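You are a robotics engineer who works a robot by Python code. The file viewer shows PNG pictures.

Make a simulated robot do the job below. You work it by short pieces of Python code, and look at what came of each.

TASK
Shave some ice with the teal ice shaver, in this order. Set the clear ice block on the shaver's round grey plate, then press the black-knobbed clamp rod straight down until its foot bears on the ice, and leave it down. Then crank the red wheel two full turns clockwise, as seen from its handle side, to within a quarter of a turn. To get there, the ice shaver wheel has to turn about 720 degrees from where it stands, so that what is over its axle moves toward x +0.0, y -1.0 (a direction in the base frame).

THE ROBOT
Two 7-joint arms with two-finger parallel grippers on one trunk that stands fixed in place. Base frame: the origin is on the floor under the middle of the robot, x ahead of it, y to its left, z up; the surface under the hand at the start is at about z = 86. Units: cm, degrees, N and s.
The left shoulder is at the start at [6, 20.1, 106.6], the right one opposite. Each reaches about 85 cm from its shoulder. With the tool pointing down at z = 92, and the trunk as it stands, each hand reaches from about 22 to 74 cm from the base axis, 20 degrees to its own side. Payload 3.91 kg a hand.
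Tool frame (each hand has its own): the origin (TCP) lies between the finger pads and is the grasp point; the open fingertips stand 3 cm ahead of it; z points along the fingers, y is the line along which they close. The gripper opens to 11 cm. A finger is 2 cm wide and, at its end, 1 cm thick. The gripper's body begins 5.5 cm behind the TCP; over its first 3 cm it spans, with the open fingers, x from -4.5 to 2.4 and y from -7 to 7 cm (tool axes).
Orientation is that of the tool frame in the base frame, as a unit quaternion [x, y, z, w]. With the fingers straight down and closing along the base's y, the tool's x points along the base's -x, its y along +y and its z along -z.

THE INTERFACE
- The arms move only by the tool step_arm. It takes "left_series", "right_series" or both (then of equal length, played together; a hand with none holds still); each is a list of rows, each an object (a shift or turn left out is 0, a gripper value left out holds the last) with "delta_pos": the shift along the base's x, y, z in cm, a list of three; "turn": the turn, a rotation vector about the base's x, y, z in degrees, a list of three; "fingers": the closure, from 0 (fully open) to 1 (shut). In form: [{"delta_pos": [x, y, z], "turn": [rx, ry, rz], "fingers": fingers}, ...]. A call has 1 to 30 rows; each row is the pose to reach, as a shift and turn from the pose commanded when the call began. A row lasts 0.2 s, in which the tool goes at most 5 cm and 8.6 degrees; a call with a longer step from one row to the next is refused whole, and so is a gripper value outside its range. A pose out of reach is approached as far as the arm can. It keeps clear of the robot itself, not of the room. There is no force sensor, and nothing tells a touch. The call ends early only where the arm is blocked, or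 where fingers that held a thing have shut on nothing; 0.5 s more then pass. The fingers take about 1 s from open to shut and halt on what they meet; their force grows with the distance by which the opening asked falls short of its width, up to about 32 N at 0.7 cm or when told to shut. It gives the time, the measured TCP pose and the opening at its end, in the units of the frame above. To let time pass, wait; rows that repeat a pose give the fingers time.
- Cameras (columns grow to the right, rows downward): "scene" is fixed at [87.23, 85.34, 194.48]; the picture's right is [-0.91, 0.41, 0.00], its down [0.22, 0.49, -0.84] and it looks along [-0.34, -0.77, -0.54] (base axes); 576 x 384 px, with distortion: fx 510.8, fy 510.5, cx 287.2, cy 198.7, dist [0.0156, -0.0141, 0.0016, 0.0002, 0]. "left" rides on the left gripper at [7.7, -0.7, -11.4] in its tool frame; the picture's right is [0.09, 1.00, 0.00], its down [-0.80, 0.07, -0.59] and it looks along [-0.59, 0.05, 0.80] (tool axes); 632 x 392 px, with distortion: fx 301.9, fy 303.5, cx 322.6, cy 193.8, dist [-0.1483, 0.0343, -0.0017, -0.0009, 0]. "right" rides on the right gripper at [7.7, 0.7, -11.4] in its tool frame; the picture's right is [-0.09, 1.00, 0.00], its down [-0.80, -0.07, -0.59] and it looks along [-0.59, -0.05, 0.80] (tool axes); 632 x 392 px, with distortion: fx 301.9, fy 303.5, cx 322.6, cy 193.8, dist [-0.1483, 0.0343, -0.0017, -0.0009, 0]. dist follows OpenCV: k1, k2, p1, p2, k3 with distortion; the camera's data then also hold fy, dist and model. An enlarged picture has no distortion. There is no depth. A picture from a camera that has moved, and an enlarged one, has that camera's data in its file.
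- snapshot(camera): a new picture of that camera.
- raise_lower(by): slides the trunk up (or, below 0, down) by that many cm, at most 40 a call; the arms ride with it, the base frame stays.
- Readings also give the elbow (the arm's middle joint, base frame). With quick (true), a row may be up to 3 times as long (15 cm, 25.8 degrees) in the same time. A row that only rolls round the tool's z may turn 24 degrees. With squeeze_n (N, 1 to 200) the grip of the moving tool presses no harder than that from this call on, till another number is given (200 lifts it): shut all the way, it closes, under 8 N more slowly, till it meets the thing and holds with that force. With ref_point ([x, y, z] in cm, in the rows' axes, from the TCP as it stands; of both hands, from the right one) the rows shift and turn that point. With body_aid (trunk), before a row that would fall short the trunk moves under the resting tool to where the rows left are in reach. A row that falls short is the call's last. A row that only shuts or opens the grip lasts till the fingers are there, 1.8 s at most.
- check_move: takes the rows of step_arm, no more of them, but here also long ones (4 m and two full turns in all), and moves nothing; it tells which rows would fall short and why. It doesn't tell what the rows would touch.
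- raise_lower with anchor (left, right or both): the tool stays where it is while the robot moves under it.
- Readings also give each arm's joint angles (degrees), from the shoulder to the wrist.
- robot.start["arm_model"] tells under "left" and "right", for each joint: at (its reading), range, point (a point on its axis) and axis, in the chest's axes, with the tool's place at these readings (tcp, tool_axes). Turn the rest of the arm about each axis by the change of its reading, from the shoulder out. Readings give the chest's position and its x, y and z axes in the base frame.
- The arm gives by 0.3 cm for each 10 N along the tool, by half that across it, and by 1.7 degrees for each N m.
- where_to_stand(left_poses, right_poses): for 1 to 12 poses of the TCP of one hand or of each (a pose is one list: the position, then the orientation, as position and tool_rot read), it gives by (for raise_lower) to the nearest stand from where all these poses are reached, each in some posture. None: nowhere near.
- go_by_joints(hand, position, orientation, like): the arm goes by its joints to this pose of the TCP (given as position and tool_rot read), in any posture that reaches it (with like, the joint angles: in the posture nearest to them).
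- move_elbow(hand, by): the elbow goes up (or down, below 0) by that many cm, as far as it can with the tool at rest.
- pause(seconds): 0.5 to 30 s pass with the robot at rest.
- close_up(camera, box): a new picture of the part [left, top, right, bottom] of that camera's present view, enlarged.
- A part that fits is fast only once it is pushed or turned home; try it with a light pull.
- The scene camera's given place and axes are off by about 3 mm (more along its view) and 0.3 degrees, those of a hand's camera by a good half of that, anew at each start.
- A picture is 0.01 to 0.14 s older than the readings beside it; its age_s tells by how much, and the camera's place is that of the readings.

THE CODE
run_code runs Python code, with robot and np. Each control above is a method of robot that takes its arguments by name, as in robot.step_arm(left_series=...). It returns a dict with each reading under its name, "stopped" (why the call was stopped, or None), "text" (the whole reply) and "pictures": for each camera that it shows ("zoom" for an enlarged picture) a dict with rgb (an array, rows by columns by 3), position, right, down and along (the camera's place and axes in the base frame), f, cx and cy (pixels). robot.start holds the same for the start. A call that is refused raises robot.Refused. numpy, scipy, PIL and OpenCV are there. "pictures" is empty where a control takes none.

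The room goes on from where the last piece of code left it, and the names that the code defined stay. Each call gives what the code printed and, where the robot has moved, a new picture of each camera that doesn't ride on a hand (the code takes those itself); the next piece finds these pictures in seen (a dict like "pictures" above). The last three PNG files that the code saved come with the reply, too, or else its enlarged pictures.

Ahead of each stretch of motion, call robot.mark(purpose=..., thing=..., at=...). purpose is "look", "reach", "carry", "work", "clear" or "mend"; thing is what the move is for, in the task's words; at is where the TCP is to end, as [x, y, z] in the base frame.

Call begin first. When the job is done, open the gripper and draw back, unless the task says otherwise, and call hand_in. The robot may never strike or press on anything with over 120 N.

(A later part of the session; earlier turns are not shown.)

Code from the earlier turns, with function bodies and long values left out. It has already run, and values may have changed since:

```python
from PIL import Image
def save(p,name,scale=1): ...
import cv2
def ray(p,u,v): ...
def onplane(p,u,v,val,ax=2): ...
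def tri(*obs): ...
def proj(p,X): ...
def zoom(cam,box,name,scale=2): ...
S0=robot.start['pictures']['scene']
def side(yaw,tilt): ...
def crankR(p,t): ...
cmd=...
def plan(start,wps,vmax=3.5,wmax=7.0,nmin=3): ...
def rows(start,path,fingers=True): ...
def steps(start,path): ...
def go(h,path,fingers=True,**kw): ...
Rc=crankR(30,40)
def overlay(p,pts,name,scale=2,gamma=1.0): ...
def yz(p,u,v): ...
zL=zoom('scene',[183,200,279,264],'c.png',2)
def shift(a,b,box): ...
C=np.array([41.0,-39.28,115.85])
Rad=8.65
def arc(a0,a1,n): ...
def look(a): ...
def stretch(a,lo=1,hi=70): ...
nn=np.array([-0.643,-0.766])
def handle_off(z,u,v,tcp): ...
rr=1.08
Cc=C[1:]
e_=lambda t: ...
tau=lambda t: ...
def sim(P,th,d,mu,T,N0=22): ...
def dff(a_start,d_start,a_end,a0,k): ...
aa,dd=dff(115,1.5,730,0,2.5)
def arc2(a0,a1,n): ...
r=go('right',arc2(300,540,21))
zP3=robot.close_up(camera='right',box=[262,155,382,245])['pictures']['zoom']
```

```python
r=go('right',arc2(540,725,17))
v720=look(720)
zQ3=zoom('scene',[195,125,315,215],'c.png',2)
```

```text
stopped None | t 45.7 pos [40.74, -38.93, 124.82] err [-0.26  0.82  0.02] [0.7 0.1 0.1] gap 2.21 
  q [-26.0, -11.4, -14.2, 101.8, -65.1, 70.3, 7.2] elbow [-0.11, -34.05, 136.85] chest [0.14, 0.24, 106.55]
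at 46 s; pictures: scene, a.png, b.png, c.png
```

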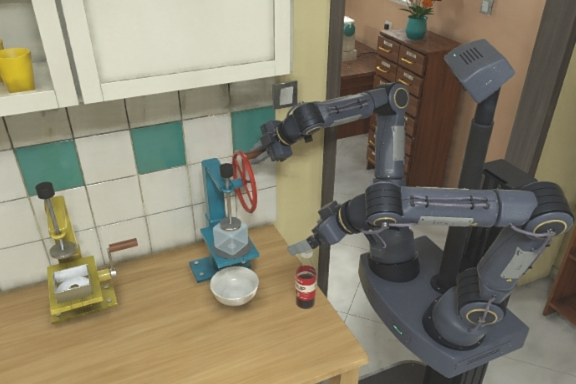

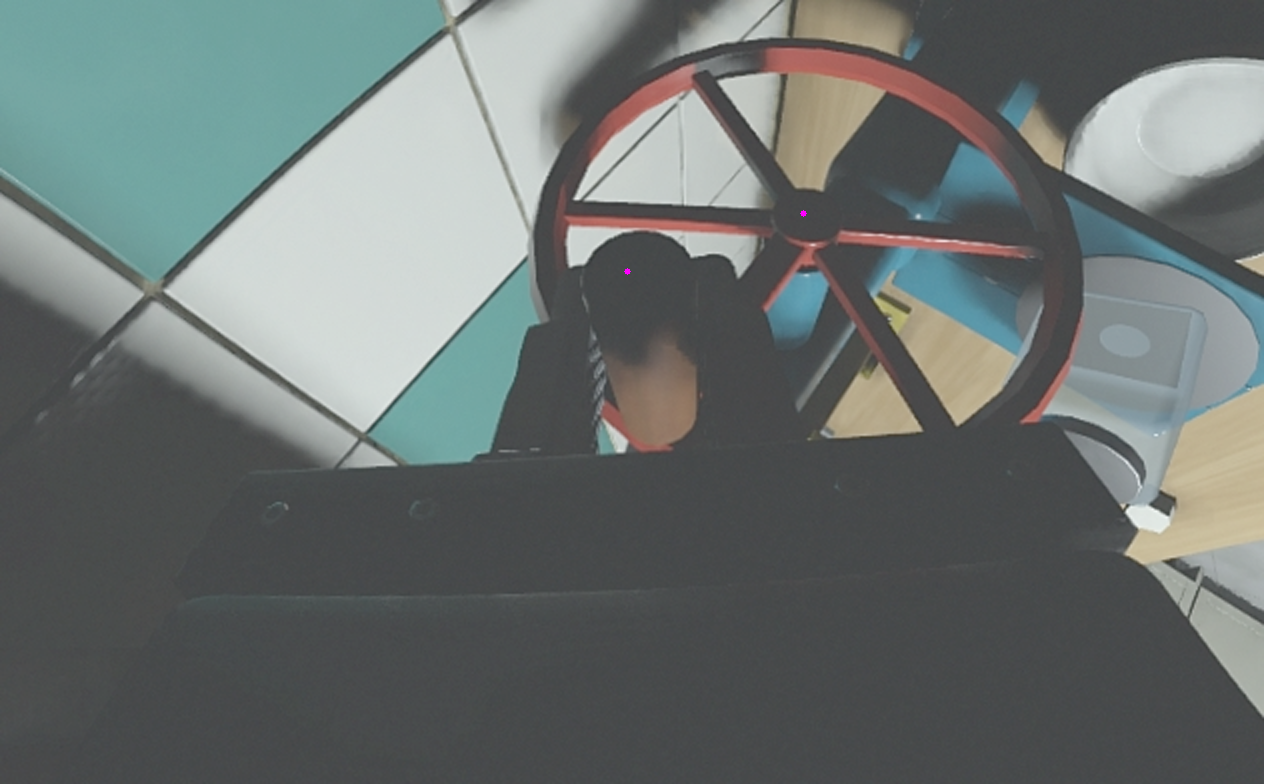

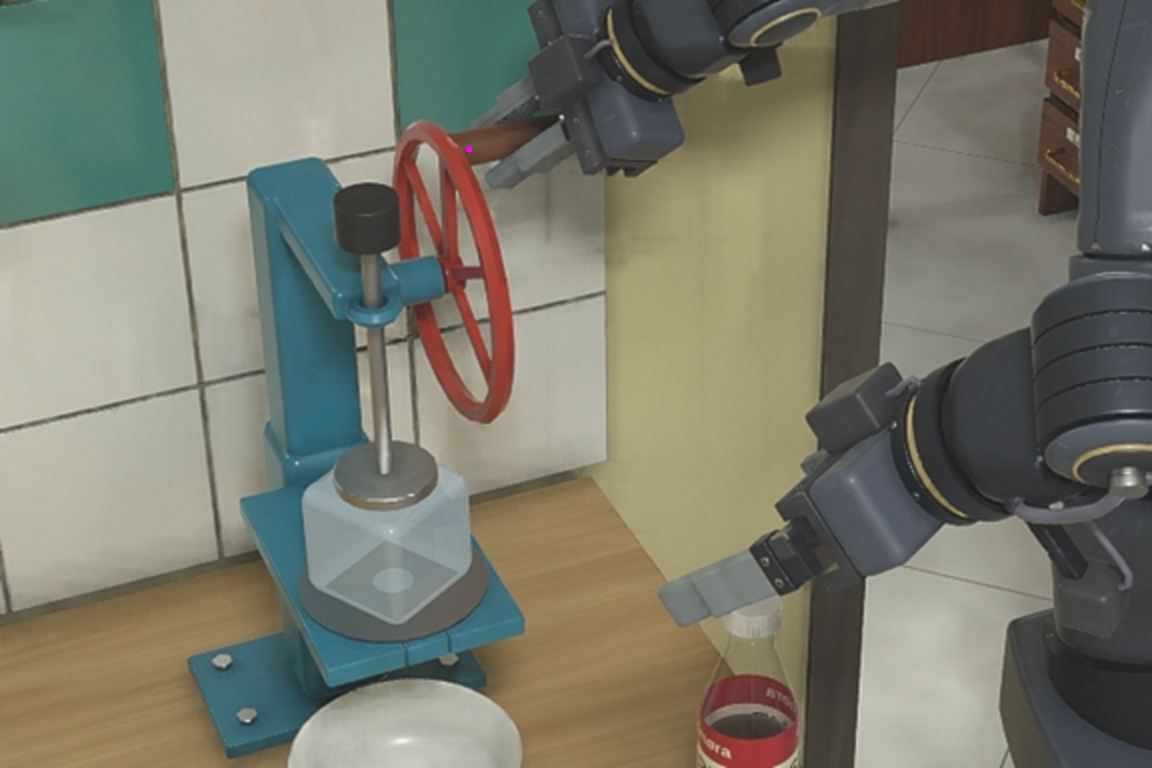

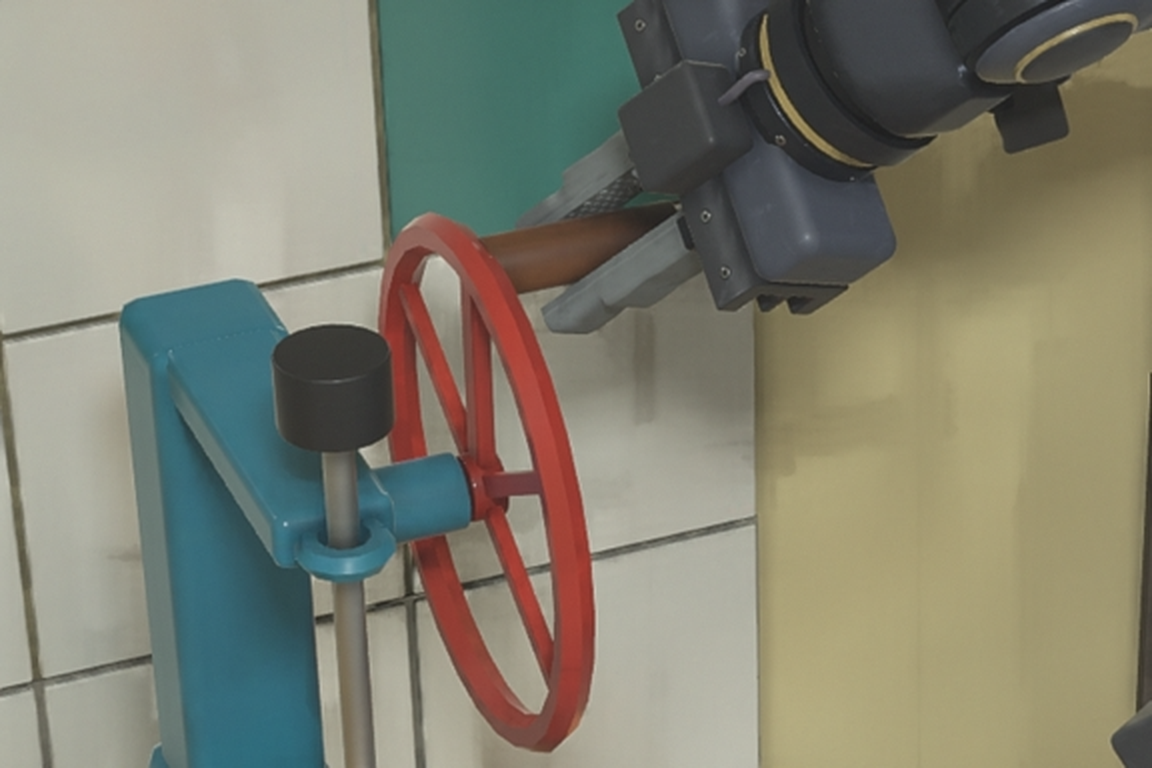

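```python
here=cmd['right'][0].copy();ztc=Rc.apply([0,0,1]);away=np.array([35.5,-30.5,129.5])
robot.mark(purpose='clear',thing='red wheel',at=[float(x) for x in away])
p1=[[here,Rc,0.5]]
p2=plan(p1[0],[(here-5*ztc,None,0.3),(away,None,0.0)],vmax=2.4)
r=go('right',p1+p2)
zL4=zoom('scene',[183,200,279,264],'a.png',2)
print('foot shift px',shift(zL,zL4,[215,140,352,195]),'ice shift px',shift(zL,zL4,[185,220,395,335]))
zQ4=zoom('scene',[150,105,420,325],'b.png',2)
S1=robot.snapshot(camera='scene')['pictures']['scene']
print('bottle',shift(S0,S1,[292,275,320,310]),'bowl',shift(S0,S1,[208,275,262,308]))
```

```text
stopped None | t 48.5 pos [35.25, -30.39, 129.6] err [-0.25  0.11  0.1 ] [-0.  -0.1  0.2] gap 10.97 
  q [-31.6, -13.6, 3.1, 101.5, -63.8, 91.5, 14.7] elbow [-0.74, -35.56, 136.11] chest [0.16, -0.02, 106.61]
foot shift px (array([-0.01, -0.02], dtype=float32), 0.999) ice shift px (array([-0.  , -0.02], dtype=float32), 1.0)
bottle (array([-0.05, -0.01], dtype=float32), 0.979) bowl (array([ 0.01, -0.01], dtype=float32), 1.0)
at 49 s; pictures: scene, a.png, b.png
```

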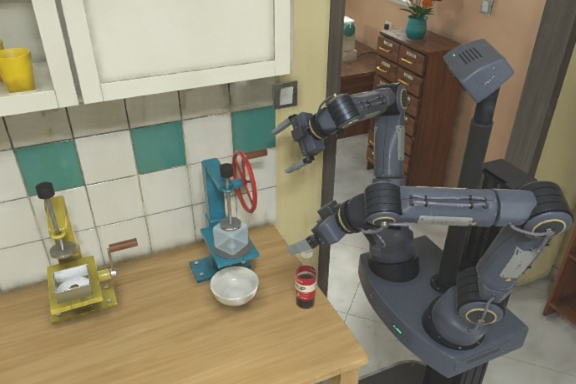

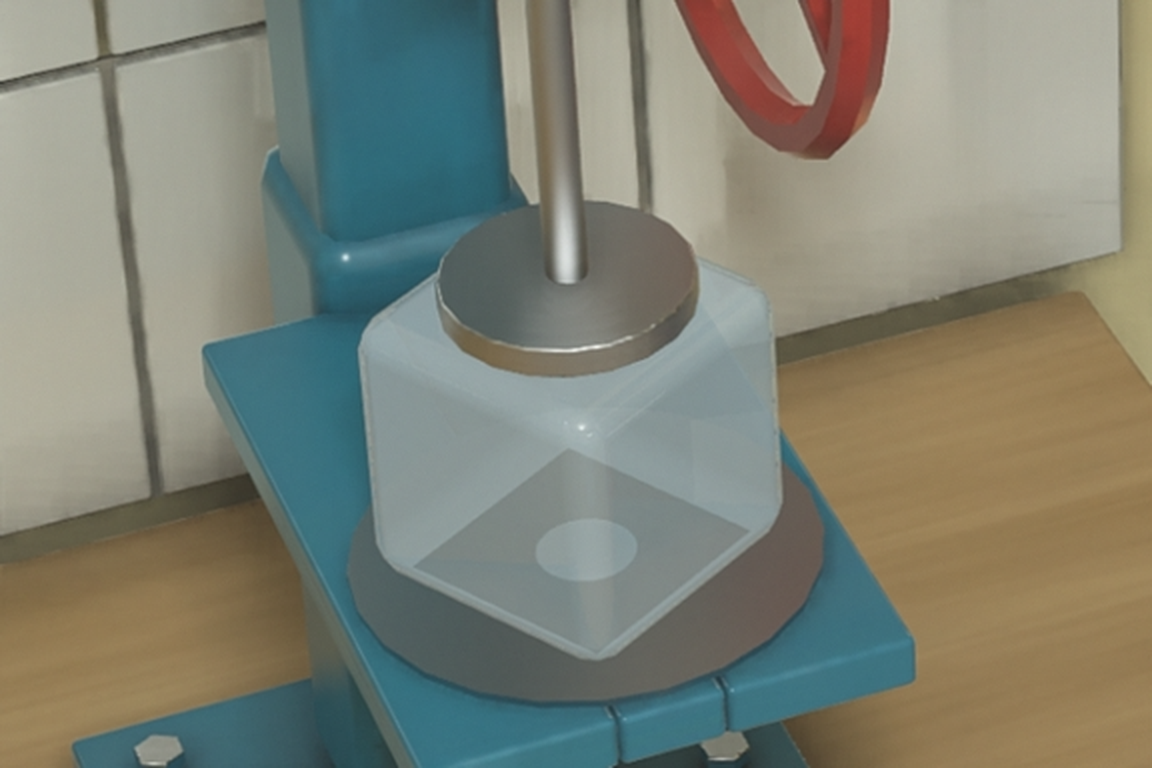

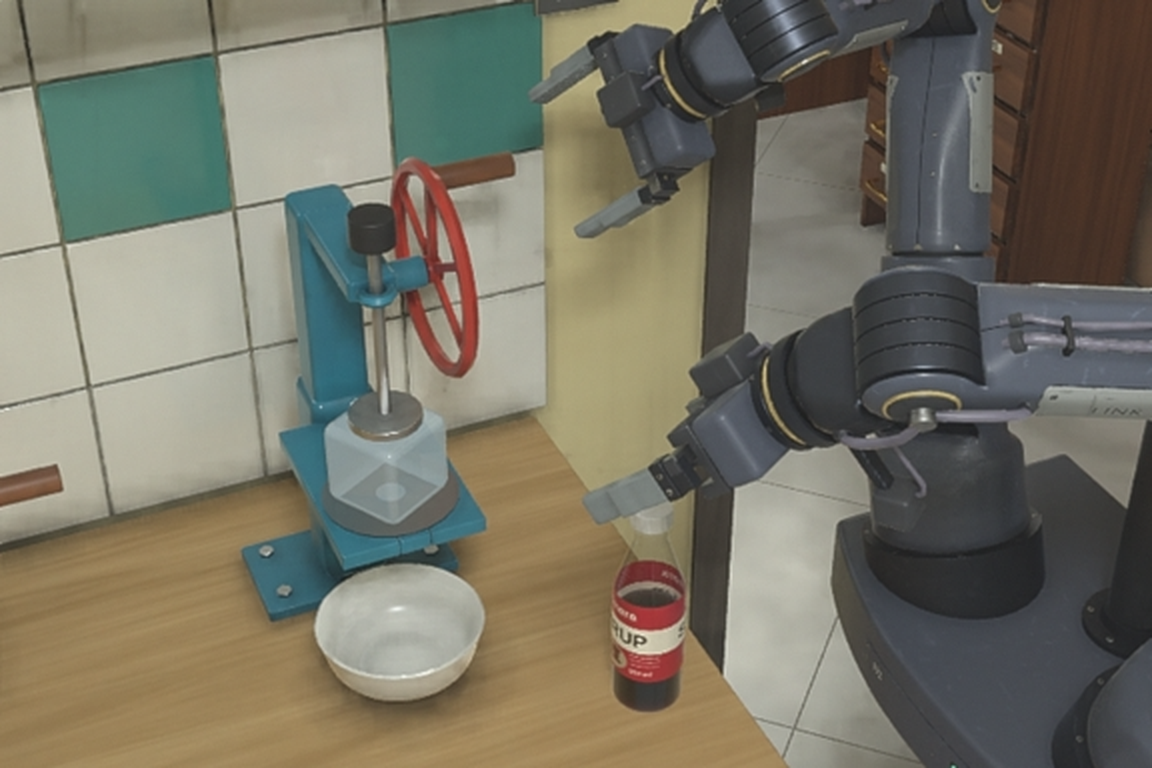

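Request:
hand_in()

```text
Handed in.
```

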